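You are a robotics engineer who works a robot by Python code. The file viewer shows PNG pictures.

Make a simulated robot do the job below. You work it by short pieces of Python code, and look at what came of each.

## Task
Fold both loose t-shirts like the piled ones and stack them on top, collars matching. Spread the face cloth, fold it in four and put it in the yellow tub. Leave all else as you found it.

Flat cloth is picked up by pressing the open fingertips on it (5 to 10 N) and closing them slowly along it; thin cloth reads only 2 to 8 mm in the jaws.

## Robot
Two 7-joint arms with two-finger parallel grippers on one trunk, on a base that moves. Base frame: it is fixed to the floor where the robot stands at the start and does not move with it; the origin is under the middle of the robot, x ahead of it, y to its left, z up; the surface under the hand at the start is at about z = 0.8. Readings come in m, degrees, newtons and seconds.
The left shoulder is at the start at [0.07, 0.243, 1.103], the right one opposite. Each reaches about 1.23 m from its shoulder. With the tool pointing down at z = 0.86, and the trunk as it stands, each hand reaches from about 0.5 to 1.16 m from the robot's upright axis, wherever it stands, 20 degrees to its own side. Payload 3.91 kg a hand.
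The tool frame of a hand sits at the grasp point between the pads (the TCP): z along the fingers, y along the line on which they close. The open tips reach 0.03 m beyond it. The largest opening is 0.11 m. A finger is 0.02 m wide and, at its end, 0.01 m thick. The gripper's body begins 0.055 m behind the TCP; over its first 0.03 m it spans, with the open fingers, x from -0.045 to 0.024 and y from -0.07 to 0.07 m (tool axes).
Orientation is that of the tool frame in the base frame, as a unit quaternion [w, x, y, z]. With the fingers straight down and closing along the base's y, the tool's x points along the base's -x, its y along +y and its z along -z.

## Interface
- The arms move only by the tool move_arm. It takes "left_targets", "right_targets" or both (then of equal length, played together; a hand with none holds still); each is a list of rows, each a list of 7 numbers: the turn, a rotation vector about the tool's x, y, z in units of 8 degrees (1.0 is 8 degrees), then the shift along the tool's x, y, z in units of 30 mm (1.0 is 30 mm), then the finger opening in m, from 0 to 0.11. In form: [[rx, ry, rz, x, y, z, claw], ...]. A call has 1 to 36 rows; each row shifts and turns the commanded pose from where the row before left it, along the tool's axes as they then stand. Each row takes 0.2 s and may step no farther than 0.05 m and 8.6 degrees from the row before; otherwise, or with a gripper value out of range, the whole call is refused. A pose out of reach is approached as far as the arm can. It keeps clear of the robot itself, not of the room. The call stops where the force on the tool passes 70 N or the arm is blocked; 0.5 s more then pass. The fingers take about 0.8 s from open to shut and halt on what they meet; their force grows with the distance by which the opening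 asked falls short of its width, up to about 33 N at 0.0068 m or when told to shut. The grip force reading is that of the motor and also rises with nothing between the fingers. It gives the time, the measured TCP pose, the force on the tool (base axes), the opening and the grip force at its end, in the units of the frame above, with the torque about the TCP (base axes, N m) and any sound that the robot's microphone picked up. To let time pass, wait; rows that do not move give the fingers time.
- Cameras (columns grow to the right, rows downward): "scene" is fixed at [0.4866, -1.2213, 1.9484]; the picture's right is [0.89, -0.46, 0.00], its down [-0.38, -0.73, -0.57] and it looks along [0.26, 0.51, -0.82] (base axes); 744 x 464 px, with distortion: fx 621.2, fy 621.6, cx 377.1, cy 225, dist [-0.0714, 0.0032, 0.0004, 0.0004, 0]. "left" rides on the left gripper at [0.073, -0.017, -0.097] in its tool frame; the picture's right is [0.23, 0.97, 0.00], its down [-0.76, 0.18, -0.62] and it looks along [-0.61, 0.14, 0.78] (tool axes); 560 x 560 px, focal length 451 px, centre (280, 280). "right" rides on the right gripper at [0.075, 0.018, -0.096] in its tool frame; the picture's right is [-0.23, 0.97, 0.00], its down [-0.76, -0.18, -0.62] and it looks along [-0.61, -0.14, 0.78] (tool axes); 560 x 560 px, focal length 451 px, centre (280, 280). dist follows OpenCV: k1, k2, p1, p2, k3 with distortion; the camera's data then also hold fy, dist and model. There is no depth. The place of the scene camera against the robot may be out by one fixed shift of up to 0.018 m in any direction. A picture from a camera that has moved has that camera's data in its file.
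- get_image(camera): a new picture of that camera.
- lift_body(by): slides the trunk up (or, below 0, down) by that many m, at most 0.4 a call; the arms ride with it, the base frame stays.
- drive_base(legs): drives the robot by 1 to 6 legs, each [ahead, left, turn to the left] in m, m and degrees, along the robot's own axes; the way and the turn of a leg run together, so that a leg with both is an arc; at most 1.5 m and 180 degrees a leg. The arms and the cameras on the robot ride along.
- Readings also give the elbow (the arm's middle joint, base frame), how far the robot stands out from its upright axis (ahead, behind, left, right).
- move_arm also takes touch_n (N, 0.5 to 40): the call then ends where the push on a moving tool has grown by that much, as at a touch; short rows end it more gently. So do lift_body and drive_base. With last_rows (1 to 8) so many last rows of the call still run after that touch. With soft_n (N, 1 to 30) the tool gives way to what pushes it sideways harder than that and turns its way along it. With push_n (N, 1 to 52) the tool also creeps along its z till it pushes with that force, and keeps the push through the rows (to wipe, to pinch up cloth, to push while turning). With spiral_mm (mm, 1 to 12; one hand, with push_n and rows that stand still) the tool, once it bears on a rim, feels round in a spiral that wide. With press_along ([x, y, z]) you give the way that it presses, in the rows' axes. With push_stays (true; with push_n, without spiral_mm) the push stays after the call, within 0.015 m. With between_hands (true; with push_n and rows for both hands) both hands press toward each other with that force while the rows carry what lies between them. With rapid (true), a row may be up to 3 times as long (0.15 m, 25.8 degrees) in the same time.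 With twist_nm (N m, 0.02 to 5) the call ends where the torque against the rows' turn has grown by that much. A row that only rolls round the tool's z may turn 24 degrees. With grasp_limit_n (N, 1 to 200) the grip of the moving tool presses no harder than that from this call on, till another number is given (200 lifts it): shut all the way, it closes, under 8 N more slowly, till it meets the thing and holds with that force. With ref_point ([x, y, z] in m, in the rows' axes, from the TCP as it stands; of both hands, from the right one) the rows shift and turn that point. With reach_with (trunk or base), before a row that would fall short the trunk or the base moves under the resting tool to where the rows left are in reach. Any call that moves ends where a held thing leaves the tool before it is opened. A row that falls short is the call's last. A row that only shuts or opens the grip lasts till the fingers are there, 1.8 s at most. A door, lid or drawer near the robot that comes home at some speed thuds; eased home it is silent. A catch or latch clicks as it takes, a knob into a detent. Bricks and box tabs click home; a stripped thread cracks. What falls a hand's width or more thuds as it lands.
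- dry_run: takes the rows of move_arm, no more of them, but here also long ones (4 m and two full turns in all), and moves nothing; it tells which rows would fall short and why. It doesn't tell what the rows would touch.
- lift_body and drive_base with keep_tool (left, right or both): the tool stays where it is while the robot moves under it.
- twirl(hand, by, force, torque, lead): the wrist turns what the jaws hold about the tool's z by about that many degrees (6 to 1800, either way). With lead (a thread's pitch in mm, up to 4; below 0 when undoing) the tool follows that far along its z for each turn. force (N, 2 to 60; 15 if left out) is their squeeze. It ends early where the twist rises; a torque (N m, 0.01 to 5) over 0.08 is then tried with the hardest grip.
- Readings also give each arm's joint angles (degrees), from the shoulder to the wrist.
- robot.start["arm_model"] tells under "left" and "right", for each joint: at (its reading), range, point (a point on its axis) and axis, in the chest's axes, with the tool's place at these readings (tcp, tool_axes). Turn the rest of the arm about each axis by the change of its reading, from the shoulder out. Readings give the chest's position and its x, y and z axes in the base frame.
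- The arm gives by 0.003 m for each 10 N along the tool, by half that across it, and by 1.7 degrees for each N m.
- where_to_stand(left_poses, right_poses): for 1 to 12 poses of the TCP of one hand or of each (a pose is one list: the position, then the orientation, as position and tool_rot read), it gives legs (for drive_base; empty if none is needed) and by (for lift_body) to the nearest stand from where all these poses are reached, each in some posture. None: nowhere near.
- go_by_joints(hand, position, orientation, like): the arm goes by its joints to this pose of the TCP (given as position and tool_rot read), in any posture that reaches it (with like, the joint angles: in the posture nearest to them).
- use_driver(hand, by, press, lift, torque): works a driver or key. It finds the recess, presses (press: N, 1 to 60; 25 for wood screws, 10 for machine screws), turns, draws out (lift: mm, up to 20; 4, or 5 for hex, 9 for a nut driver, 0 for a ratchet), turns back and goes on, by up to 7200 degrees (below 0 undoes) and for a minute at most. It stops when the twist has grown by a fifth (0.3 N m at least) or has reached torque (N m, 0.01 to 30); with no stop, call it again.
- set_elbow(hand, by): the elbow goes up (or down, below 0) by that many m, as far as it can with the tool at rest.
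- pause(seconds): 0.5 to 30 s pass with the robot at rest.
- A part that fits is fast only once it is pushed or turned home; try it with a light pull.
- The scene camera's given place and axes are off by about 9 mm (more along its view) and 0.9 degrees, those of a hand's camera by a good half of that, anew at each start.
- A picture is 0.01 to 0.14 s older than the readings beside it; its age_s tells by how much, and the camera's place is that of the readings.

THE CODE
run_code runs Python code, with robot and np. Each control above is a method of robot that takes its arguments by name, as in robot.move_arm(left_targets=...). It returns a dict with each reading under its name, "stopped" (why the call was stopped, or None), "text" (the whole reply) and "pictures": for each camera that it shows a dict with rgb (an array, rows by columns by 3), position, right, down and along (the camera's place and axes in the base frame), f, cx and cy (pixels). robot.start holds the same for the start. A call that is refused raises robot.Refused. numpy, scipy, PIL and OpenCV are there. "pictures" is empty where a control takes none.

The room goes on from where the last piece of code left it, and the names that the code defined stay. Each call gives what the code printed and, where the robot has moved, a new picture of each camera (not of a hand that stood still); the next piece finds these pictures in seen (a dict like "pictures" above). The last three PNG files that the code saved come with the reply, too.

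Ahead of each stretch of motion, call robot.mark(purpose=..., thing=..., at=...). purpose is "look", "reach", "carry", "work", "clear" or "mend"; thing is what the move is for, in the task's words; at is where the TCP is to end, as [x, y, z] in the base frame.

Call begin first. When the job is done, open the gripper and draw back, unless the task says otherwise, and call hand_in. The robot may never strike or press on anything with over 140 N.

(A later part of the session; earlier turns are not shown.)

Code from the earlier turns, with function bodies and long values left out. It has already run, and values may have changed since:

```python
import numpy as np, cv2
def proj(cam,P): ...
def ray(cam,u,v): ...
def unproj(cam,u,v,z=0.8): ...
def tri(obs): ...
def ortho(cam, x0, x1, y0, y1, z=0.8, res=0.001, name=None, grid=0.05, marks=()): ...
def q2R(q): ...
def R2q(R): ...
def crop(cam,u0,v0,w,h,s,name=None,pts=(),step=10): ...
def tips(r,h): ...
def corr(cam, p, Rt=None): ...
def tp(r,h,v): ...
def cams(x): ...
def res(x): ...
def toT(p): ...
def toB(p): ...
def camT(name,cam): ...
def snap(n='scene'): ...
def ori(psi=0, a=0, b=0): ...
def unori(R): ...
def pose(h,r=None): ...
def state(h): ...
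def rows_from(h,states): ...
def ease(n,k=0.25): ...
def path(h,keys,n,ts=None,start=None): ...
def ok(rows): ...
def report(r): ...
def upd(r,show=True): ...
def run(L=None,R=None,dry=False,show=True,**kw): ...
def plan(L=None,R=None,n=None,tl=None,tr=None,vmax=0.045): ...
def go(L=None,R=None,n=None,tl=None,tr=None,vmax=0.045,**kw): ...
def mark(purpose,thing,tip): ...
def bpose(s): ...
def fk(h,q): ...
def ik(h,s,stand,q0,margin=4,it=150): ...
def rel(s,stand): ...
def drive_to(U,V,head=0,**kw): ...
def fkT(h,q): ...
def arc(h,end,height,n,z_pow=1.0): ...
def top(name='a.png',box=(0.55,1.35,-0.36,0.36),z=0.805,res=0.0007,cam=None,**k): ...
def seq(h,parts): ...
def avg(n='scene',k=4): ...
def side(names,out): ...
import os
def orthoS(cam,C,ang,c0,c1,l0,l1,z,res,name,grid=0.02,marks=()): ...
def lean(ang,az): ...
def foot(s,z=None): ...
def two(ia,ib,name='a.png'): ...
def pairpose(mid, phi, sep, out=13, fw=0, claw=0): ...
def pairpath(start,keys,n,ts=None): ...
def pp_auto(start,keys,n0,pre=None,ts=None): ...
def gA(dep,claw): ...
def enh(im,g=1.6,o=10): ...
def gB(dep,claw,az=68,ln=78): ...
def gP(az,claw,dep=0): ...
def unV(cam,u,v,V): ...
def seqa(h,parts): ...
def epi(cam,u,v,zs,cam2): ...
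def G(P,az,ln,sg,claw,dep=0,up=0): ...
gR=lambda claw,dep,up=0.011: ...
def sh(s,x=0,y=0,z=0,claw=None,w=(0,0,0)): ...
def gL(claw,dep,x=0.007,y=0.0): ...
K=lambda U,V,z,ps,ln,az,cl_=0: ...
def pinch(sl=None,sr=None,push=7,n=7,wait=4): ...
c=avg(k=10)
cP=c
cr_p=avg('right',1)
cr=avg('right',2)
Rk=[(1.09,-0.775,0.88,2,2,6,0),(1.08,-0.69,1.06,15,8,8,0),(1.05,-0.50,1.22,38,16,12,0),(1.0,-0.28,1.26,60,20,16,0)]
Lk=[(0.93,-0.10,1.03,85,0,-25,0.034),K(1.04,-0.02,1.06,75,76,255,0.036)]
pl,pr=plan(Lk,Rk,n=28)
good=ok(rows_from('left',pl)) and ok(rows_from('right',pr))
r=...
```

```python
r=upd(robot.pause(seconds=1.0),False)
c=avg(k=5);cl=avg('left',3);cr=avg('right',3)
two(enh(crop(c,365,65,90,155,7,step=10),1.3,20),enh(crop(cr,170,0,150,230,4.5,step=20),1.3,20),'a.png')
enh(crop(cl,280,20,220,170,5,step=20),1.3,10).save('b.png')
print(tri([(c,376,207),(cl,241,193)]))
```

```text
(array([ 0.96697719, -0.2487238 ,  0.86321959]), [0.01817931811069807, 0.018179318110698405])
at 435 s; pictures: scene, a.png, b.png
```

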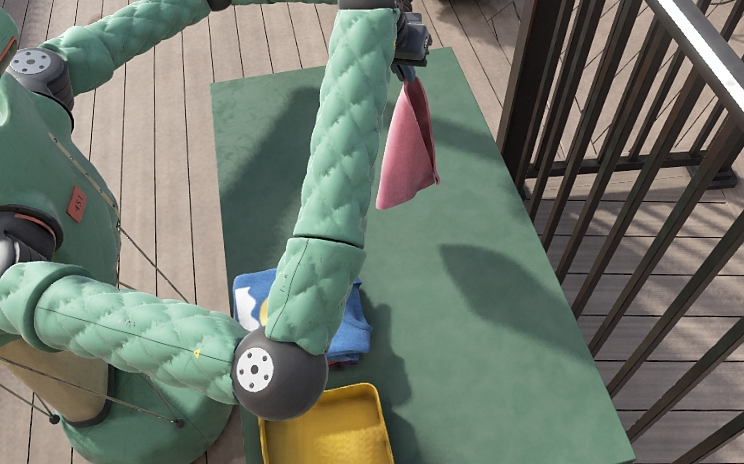

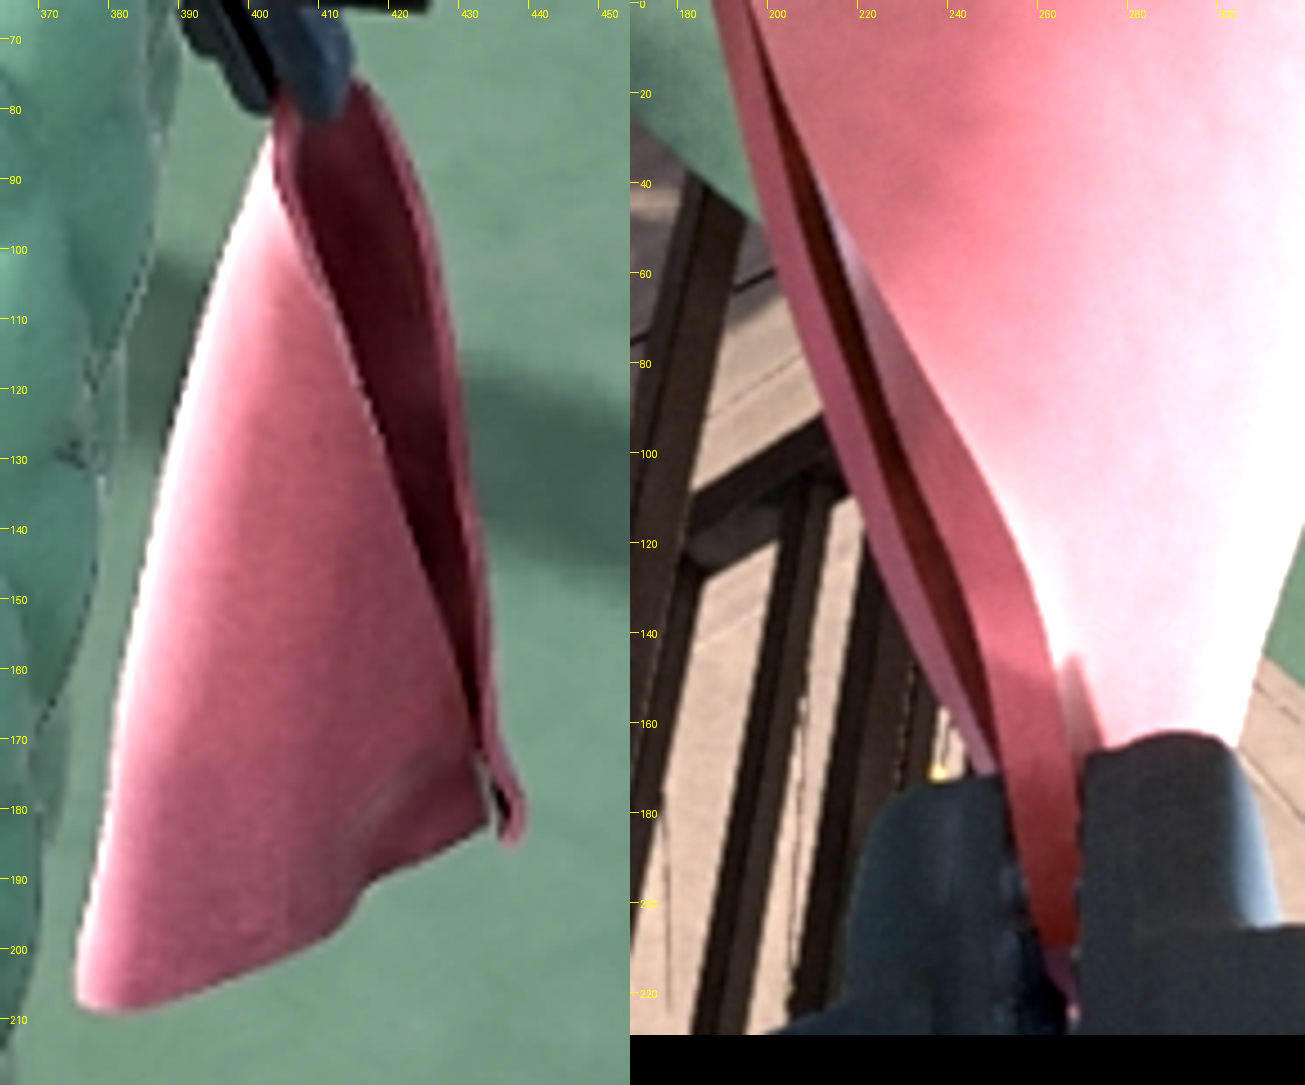

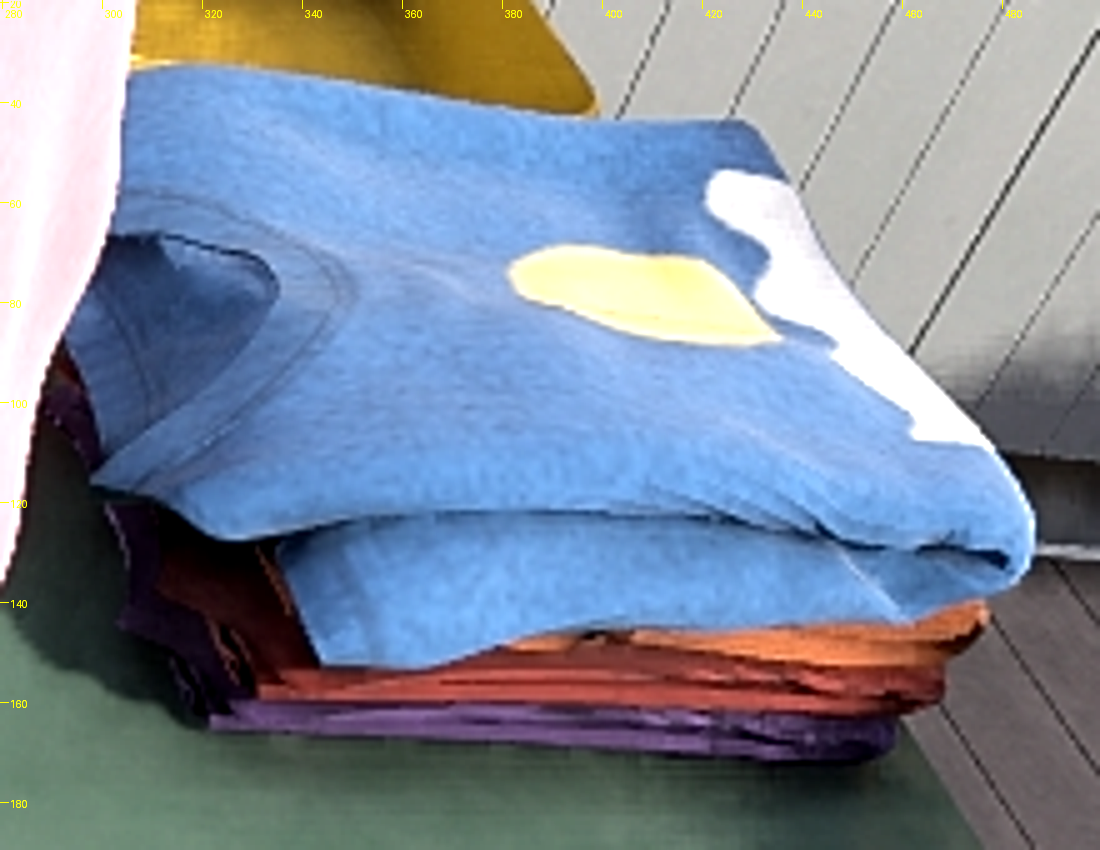

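```python
Rk=[(1.08,-0.30,1.235,52,18,8,0),(1.11,-0.275,1.175,48,18,0,0),(1.03,-0.185,1.075,46,18,-10,0),(0.92,-0.07,0.95,45,22,-20,0),(0.835,0.015,0.865,45,27,-27,0),(0.805,0.045,0.822,45,30,-30,0)]
Lk=[(1.06,0.10,1.05,85,-12,-50,0.036),(1.08,0.2,1.0,110,-5,-22,0.036),(1.08,0.17,0.96,135,-8,-12,0.036)]
pl,pr=plan(Lk,Rk,n=30,tl=[.25,.6,1]); good=ok(rows_from('left',pl)) and ok(rows_from('right',pr)); print(good)
r=run(pl,pr,dry=True)
if good and 'every row' in r['text']:
    mark('work','face cloth',pr[-1]); r=run(pl,pr); c=top()
```

```text
True
every row is in reach
t 441.3 stopped: None
  left tip [1.0804 0.1704 0.96  ] ori [134.9  -8.3 -11.8] open 0.036 grip 0.1 F [0.2, -0.1, 0.7] q [98.9, 49.3, -95.2, 80.4, -70.7, 93.2, -13.9] elb [0.65 0.43 1.16]
  right tip [0.8052 0.0451 0.822 ] ori [ 44.7  29.9 -29.9] open 0.0034 grip 6.3 F [-0.1, -0.8, 0.2] q [102.9, -11.7, -112.2, 100.2, 80.2, -101.9, 65.6] elb [ 0.79 -0.3   1.21]
at 441 s; pictures: scene, right, left, a.png
```

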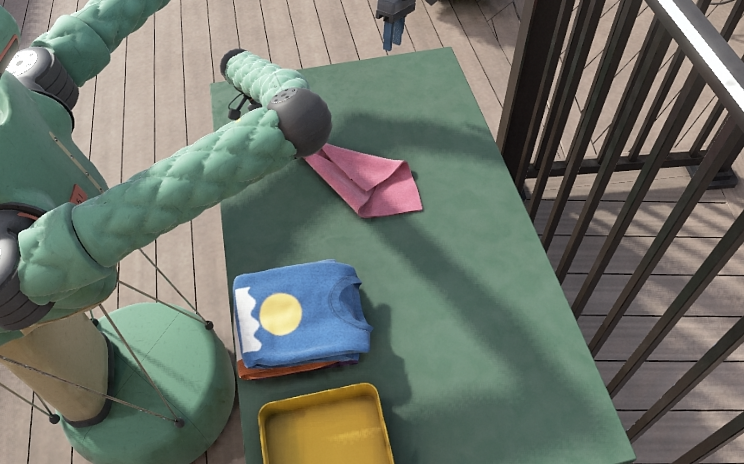

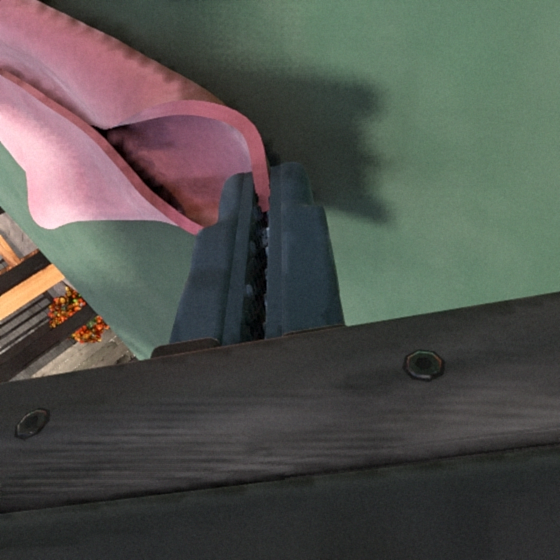

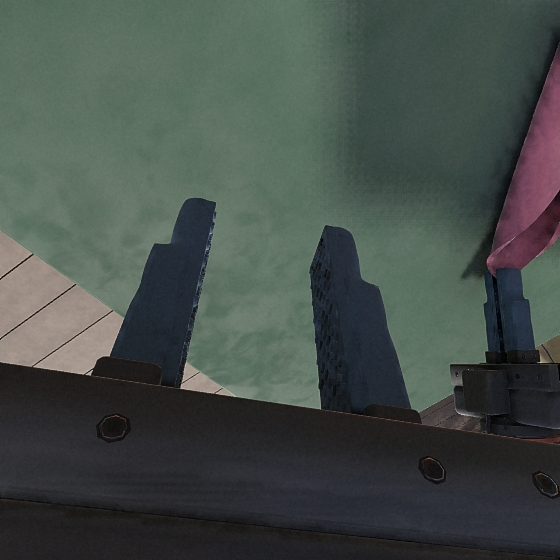

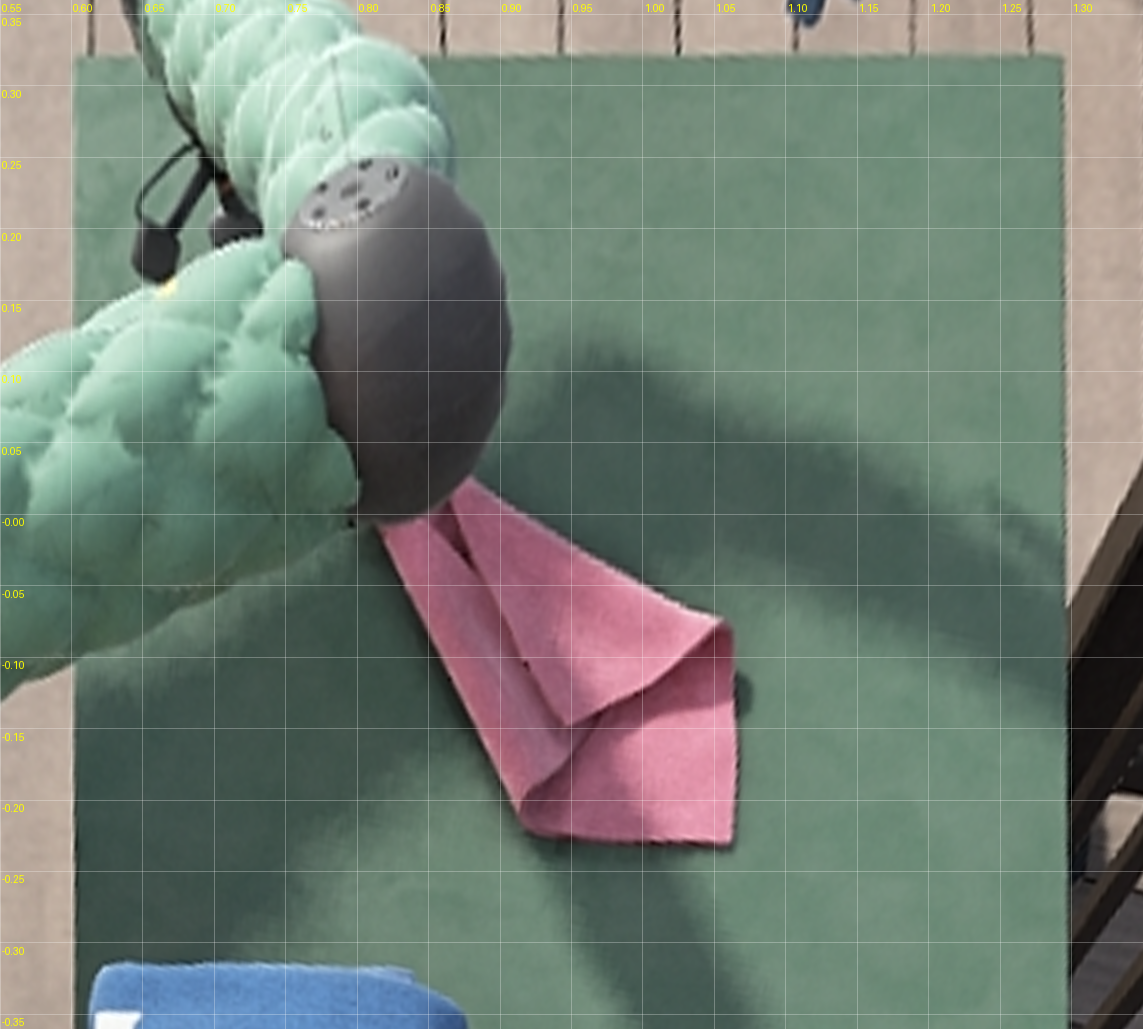

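```python
pr=seq('right',[([(0.802,0.048,0.814,45,30,-30,0)],2),([(0.80,0.05,0.817,45,28,-28,0.022)],3),([(0.787,0.063,0.83,45,22,-22,0.024),(0.775,0.05,0.89,30,14,-8,0.028),(0.79,-0.12,0.93,0,10,5,0.028),(0.83,-0.24,0.92,-25,10,12,0.028)],22)])
pl=path('left',[(1.08,0.16,0.955,137,-8,-12,0.034),(1.03,-0.02,0.915,148,-5,-8,0.03),(0.955,-0.135,0.87,157,-3,-3,0.028)],27,ts=[.35,.72,1])
good=ok(rows_from('left',pl)) and ok(rows_from('right',pr)); print(good)
r=run(pl,pr,dry=True)
if good and 'every row' in r['text']:
    mark('reach','face cloth',pl[-1]); r=run(pl,pr); c=top(); cl=avg('left',4); cr=avg('right',3)
    ortho(cl,0.86,1.1,-0.26,-0.02,z=0.812,res=0.0003,grid=0.02,name='b.png');ortho(cr,0.86,1.1,-0.26,-0.02,z=0.812,res=0.0003,grid=0.02,name='b2.png');side(['b.png','b2.png'],'b.png');os.remove('b2.png')
```

```text
True
every row is in reach
t 447.7 stopped: None
  left tip [ 0.9546 -0.1349  0.8693] ori [156.8  -2.7  -2.9] open 0.0299 grip 0.0 F [0.4, -0.2, 0.3] q [98.8, 34.5, -102.5, 104.4, -81.6, 79.1, 44.7] elb [0.74 0.32 1.17]
  right tip [ 0.831  -0.2396  0.9221] ori [-24.9  10.   11.8] open 0.0279 grip 0.0 F [-0.2, -0.5, 0.1] q [94.3, 42.6, -90.7, 127.7, 84.1, -77.2, 111.2] elb [ 0.7  -0.78  1.14]
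at 448 s; pictures: scene, right, left, a.png, b.png
```

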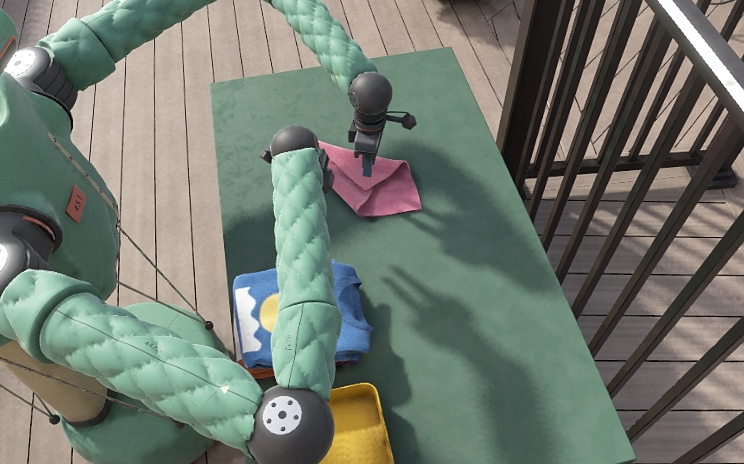

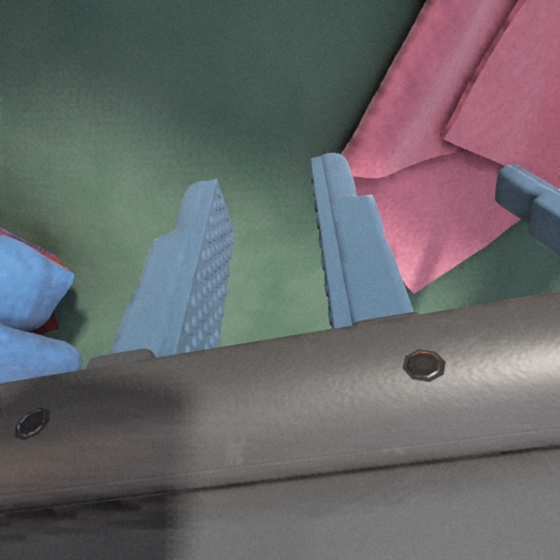

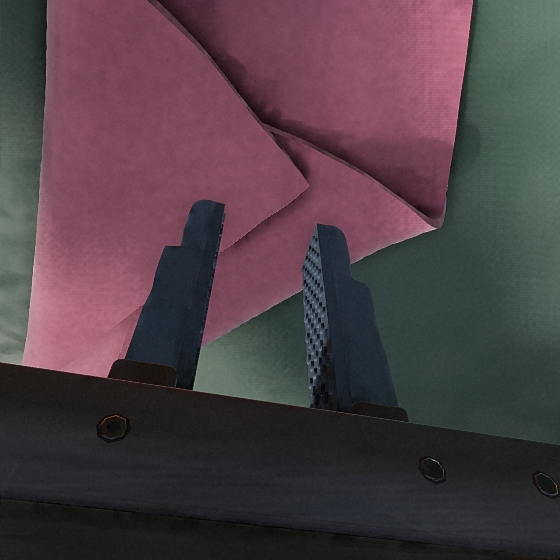

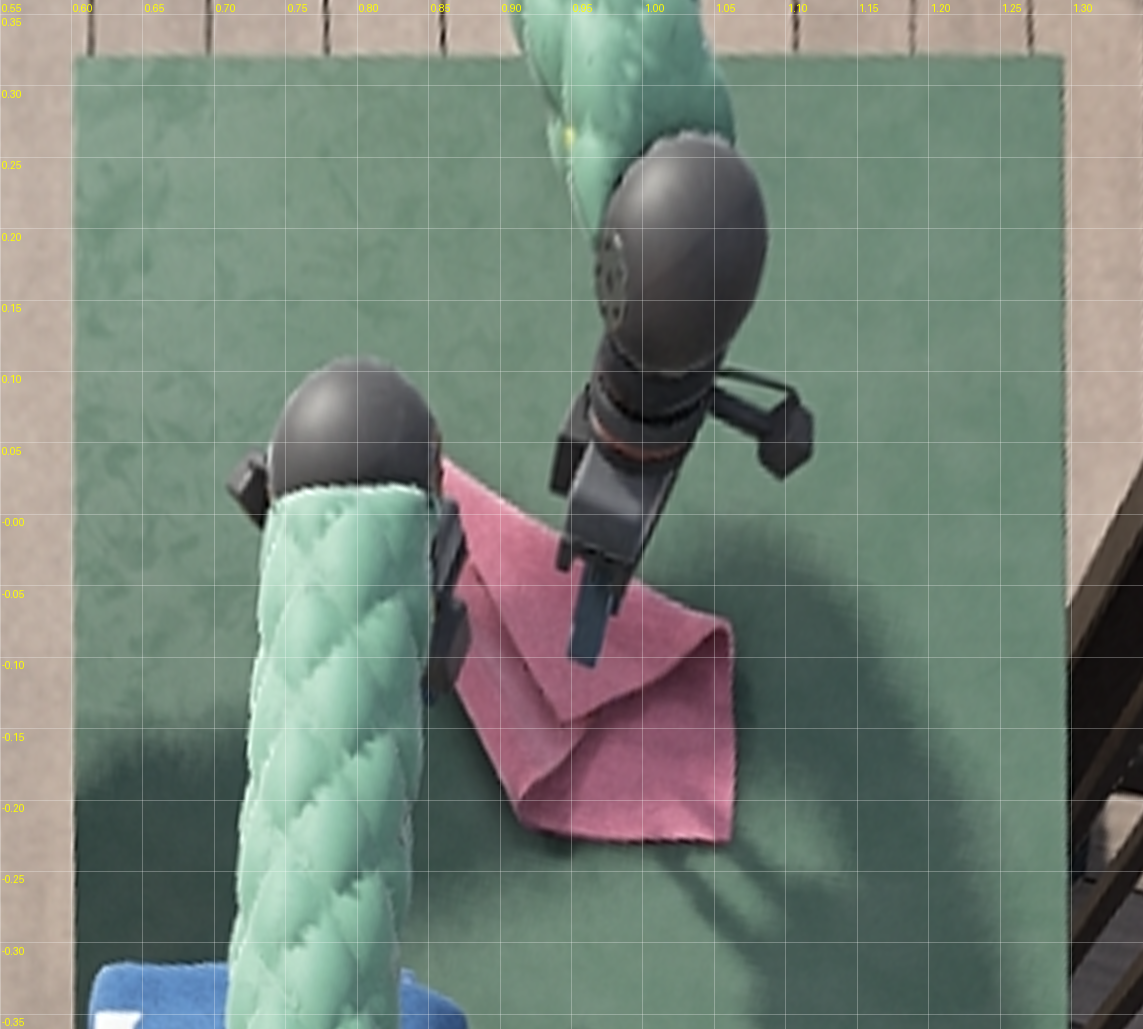

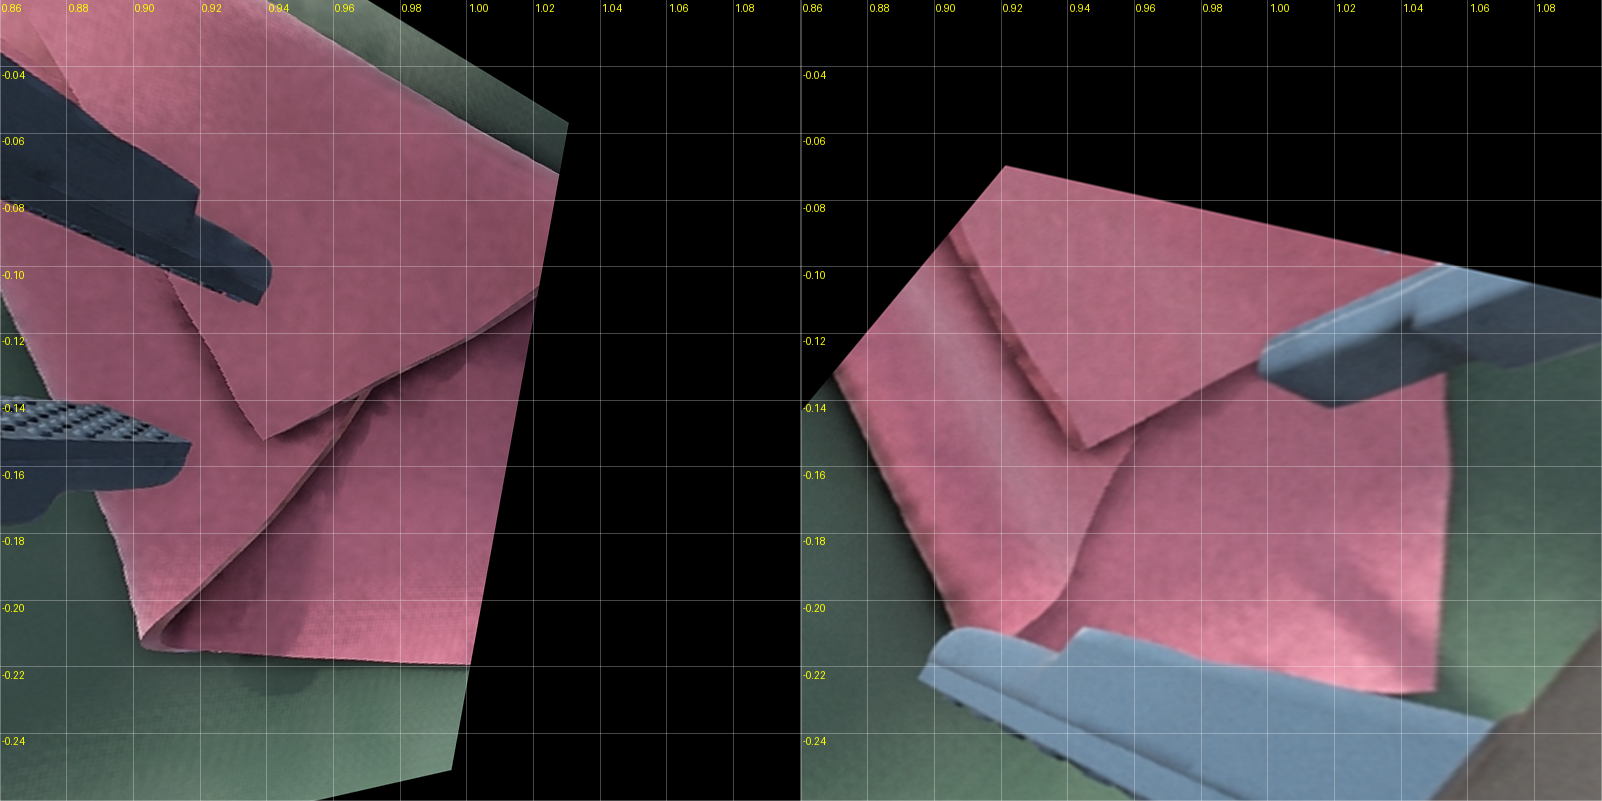

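```python
Cc=tri([(cl,310,184),(cr,446,139)]); print(Cc)
u_=np.array([np.cos(np.radians(75)),np.sin(np.radians(75))]); p=Cc[0][:2]+u_*0.011
mark('reach','face cloth',(p[0],p[1],0.815))
go([(p[0],p[1],0.815,165,0,0,0.028)],n=5,show=False)
mark('work','face cloth',(p[0],p[1]+0.012,0.81))
r=pinch(sl=-1,push=5,n=6,wait=3)
cl=avg('left',2); enh(crop(cl,150,80,260,260,3.3,step=20),1.5,10).save('a.png')
```

```text
(array([ 0.94269531, -0.15336256,  0.81737326]), [0.0012492773343934977, 0.0012492773343934997])
t 452.3 stopped: None
  left tip [ 0.9483 -0.1316  0.81  ] ori [165.   -0.3  -0. ] open 0.0041 grip 6.2 F [-1.0, -1.5, 4.9] q [96.2, 33.7, -105.7, 105.7, -88.4, 76.8, 55.8] elb [0.74 0.32 1.15]
  right tip [ 0.8309 -0.2398  0.9221] ori [-24.9  10.   11.8] open 0.0279 grip 0.1 F [-0.2, -0.3, -0.1] q [94.3, 42.6, -90.7, 127.6, 84.1, -77.2, 111.1] elb [ 0.7  -0.78  1.14]
at 452 s; pictures: scene, left, a.png
```

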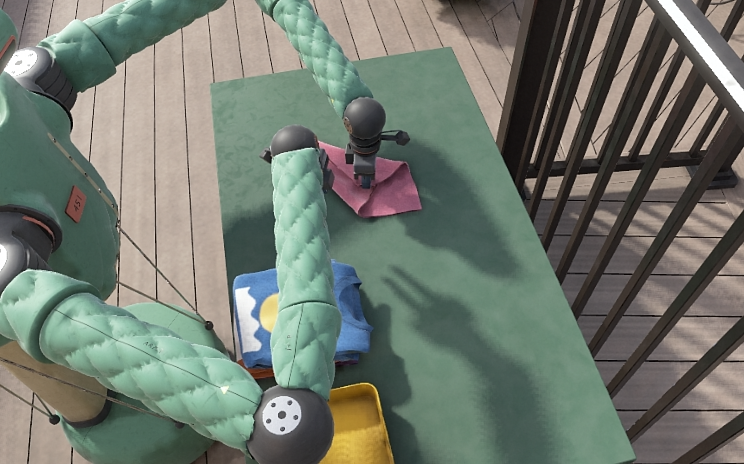

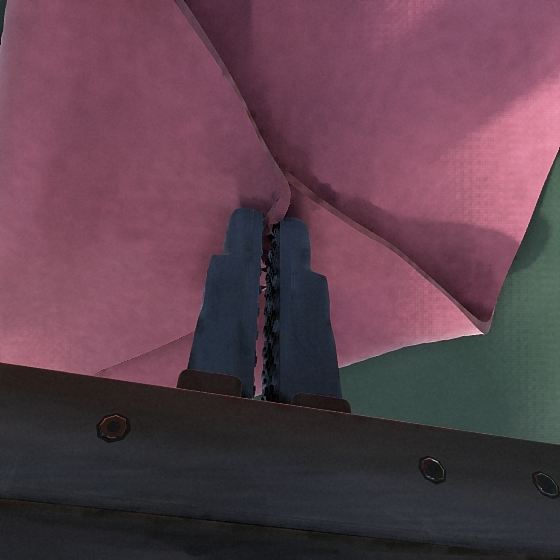

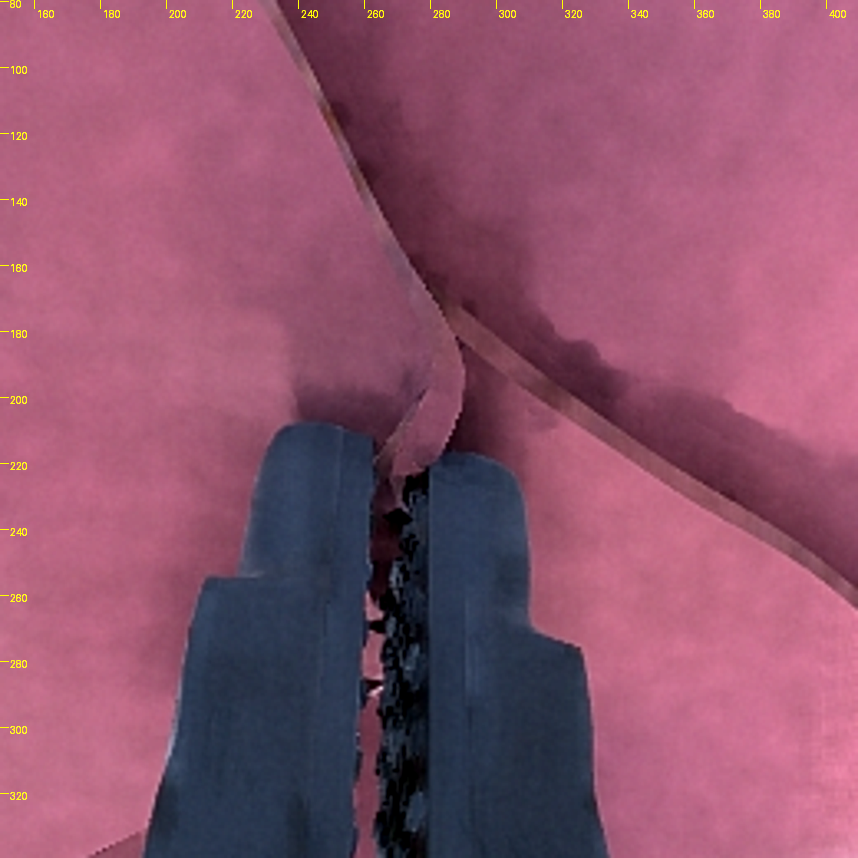

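```python
Lk=[(0.949,-0.129,0.832,165,2,4,0),(0.963,-0.10,0.875,160,0,0,0),(0.998,-0.04,0.895,151,-10,-12,0),(1.035,0.015,0.868,142,-20,-22,0),(1.052,0.04,0.824,137,-26,-27,0)]
Rk=[(0.83,-0.24,0.92,-10,10,11,0.028),(0.87,-0.21,0.905,45,6,8,0.028),(0.955,-0.135,0.868,92,2,5,0.028)]
pl,pr=plan(Lk,Rk,n=20,tl=[.1,.28,.52,.78,1],tr=[.18,.58,1]); good=ok(rows_from('left',pl)) and ok(rows_from('right',pr)); print(good)
r=run(pl,pr,dry=True)
if good and 'every row' in r['text']:
    mark('work','face cloth',pl[-1]); r=run(pl,pr); c=top(); cr=avg('right',3)
    ortho(cr,0.84,1.1,-0.26,-0.0,z=0.81,res=0.0003,grid=0.02,name='b.png');
```

```text
False
every row is in reach
at 452 s; pictures: scene
```

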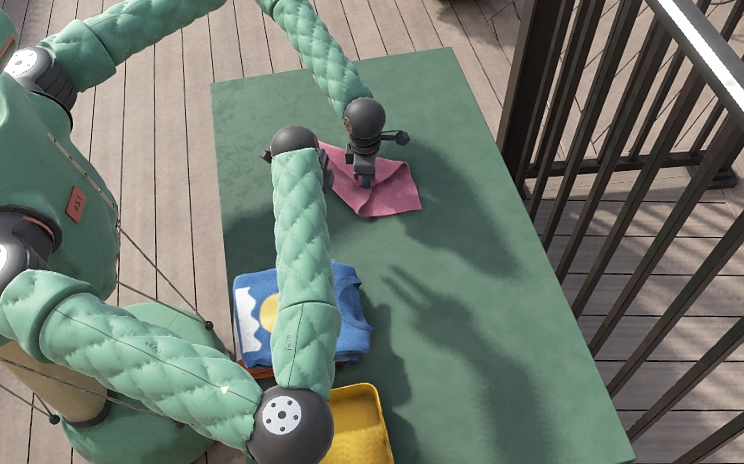

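```python
def doit(pl,pr,purpose,thing,at=None,**kw):
    good=all(ok(rows_from(h,p)) for h,p in(('left',pl),('right',pr)) if p is not None)
    r=run(pl,pr,dry=True)
    if not(good and 'every row' in r['text']): print('NOT RUN',good); return None
    mark(purpose,thing,at if at is not None else (pr if pr is not None else pl)[-1]); return run(pl,pr,**kw)
pl,pr=plan(Lk,Rk,tl=[.1,.28,.52,.78,1],tr=[.16,.58,1]); print(len(pl))
if doit(pl,pr,'work','face cloth',pl[-1]):
    c=top(); cr=avg('right',3); ortho(cr,0.84,1.1,-0.26,-0.0,z=0.81,res=0.0003,grid=0.02,name='b.png');
```

```text
21
every row is in reach
t 457.7 stopped: None
  left tip [1.0525 0.0404 0.8228] ori [137.3 -25.5 -27. ] open 0.0037 grip 6.4 F [0.1, -0.1, 0.7] q [85.8, 42.1, -93.4, 76.2, -55.5, 89.8, -11.2] elb [0.7  0.38 1.07]
  right tip [ 0.9557 -0.1342  0.8676] ori [92.1  2.1  4.8] open 0.0279 grip 0.1 F [-0.2, -0.6, -0.1] q [93.8, 24.7, -95.6, 101.7, 90.9, -80.0, -14.9] elb [ 0.79 -0.63  1.13]
at 458 s; pictures: scene, right, left, a.png, b.png
```

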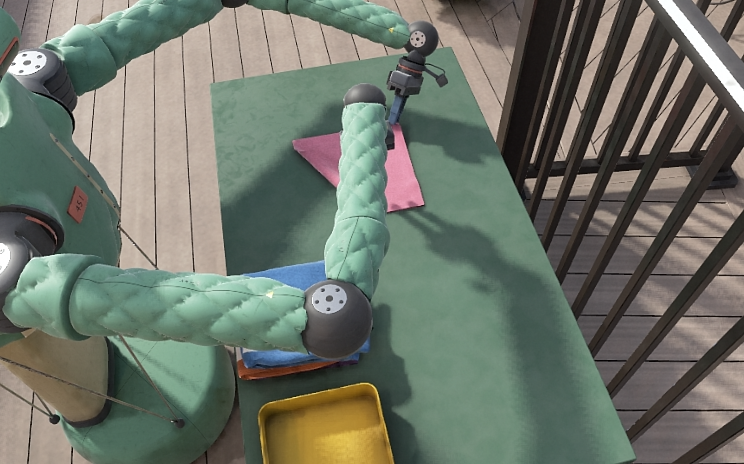

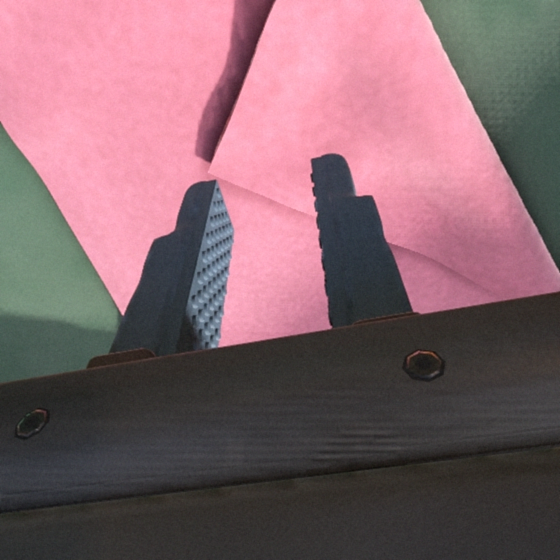

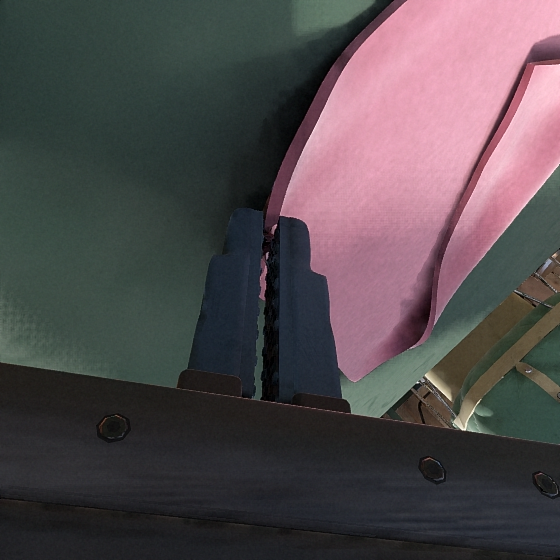

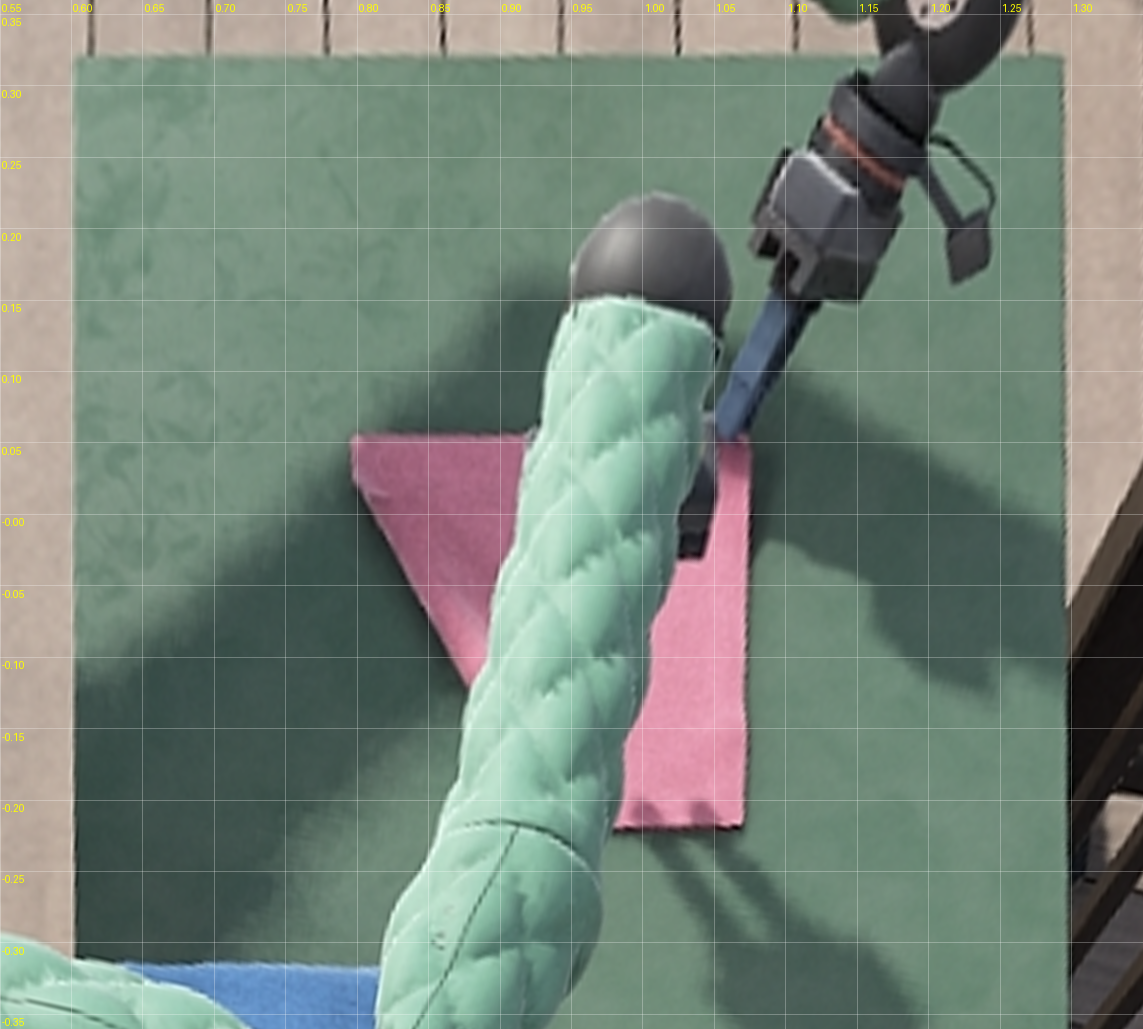

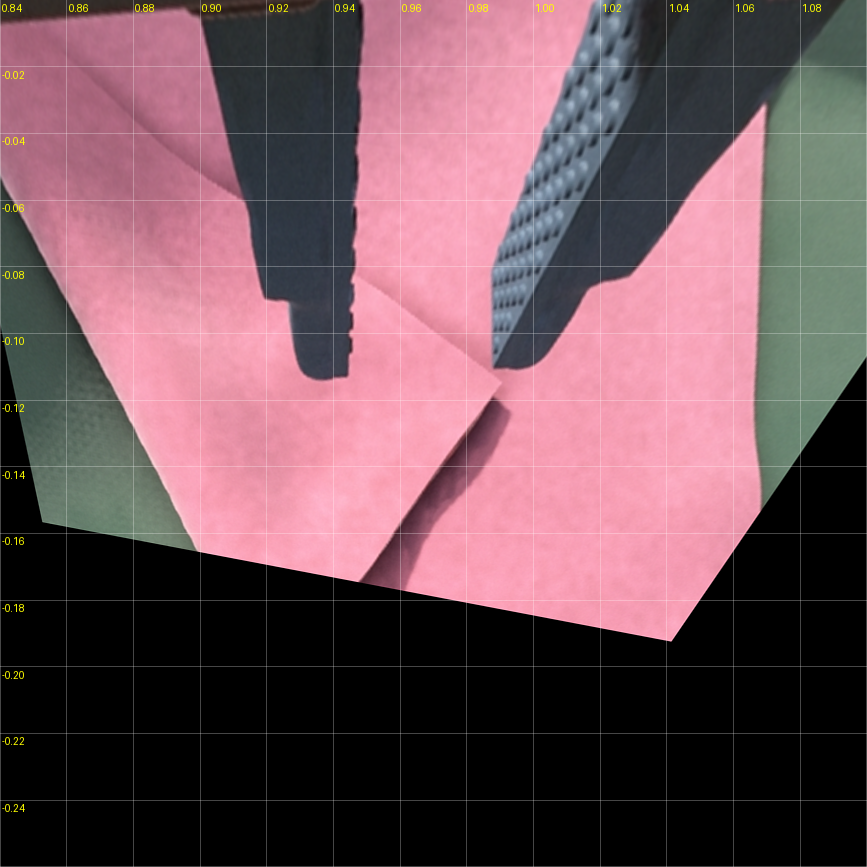

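```python
Ac_=tri([(cr,209,175),(avg('left',1),531,62)]); print(Ac_)
u_=np.array([np.cos(np.radians(190)),np.sin(np.radians(190))]); p=np.array([0.9895,-0.116])+u_*0.011
mark('reach','face cloth',(p[0],p[1],0.812))
go(R=[(p[0],p[1],0.8125,100,0,0,0.028)],n=5,show=False)
mark('work','face cloth',(p[0]-0.012,p[1],0.807))
r=pinch(sr=+1,push=5,n=6,wait=3)
cr=avg('right',2); enh(crop(cr,150,40,260,260,3.3,step=20),1.3,20).save('a.png')
```

```text
(array([ 0.99128458, -0.1116115 ,  0.80697743]), [0.000311002970975226, 0.0003110029709752145])
t 462.0 stopped: None
  left tip [1.0522 0.0407 0.8232] ori [137.4 -25.5 -27. ] open 0.0037 grip 5.9 F [0.0, -0.4, 0.6] q [85.8, 42.2, -93.4, 76.2, -55.5, 89.8, -11.1] elb [0.7  0.38 1.07]
  right tip [ 0.9667 -0.1199  0.8066] ori [100.2  -0.2  -0. ] open 0.0041 grip 6.5 F [0.7, -1.3, 5.1] q [90.5, 20.4, -98.0, 96.1, 89.3, -82.1, -24.0] elb [ 0.8  -0.59  1.1 ]
at 462 s; pictures: scene, right, a.png
```

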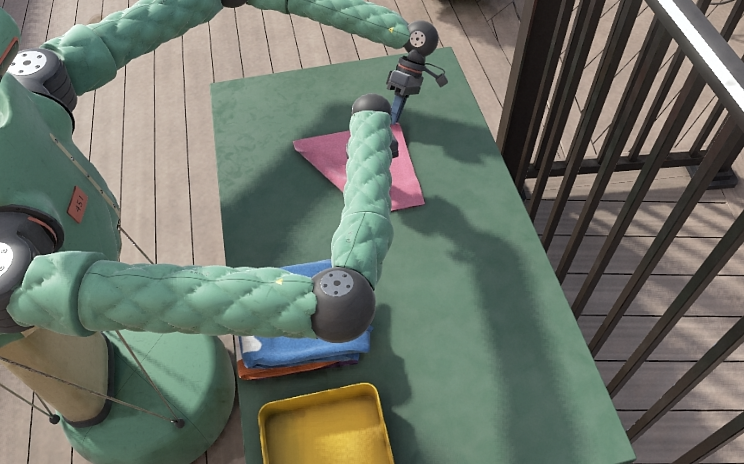

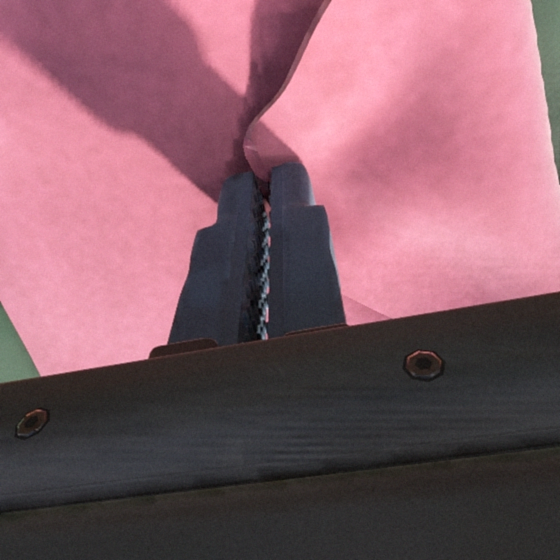

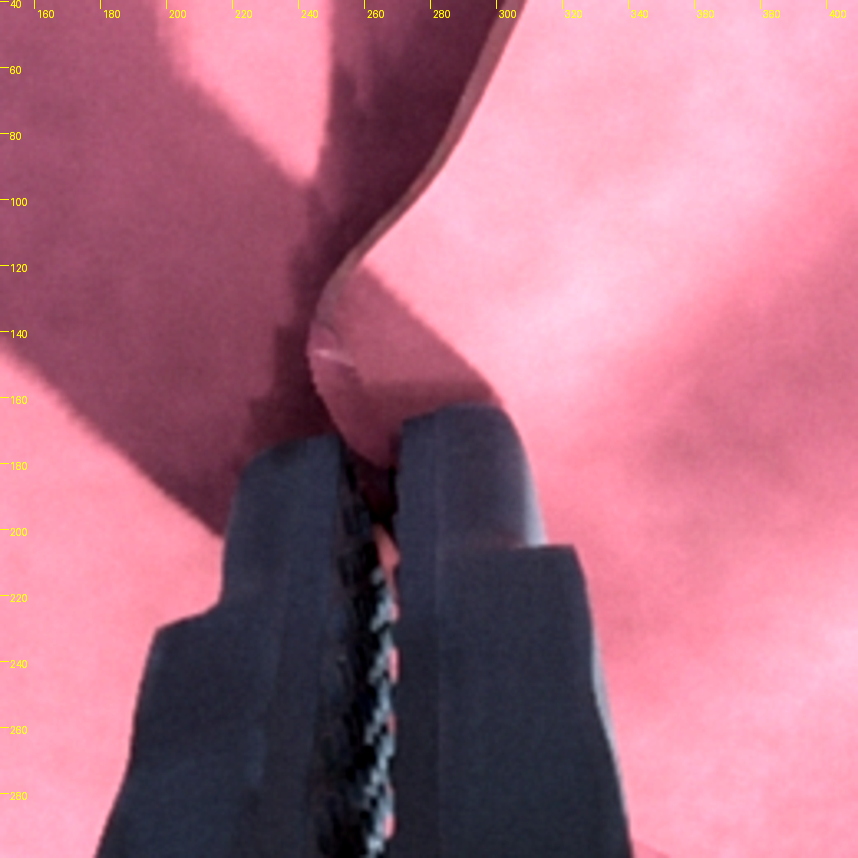

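```python
Rk=[(0.965,-0.12,0.828,100,-4,0,0),(0.94,-0.133,0.87,104,0,2,0),(0.885,-0.163,0.888,110,10,9,0),(0.832,-0.193,0.862,117,18,16,0),(0.809,-0.206,0.819,122,23,20,0)]
Lk=[(1.056,0.043,0.816,137,-28,-29,0)]
pl,pr=plan(Lk,Rk,n=17,tr=[.1,.28,.52,.78,1])
if doit(pl,pr,'work','face cloth'):
    c=top()
```

```text
every row is in reach
t 465.9 stopped: None
  left tip [1.0558 0.0427 0.8153] ori [136.4 -28.5 -28.9] open 0.0037 grip 6.2 F [-0.1, -0.3, 0.9] q [83.9, 41.0, -92.8, 72.6, -53.4, 91.9, -14.2] elb [0.71 0.37 1.06]
  right tip [ 0.8082 -0.2059  0.8169] ori [121.8  23.   20.2] open 0.0037 grip 5.4 F [0.0, -0.7, 0.1] q [86.2, 42.3, -99.5, 134.4, 52.8, -65.9, -21.4] elb [ 0.71 -0.78  1.08]
at 466 s; pictures: scene, right, left, a.png
```

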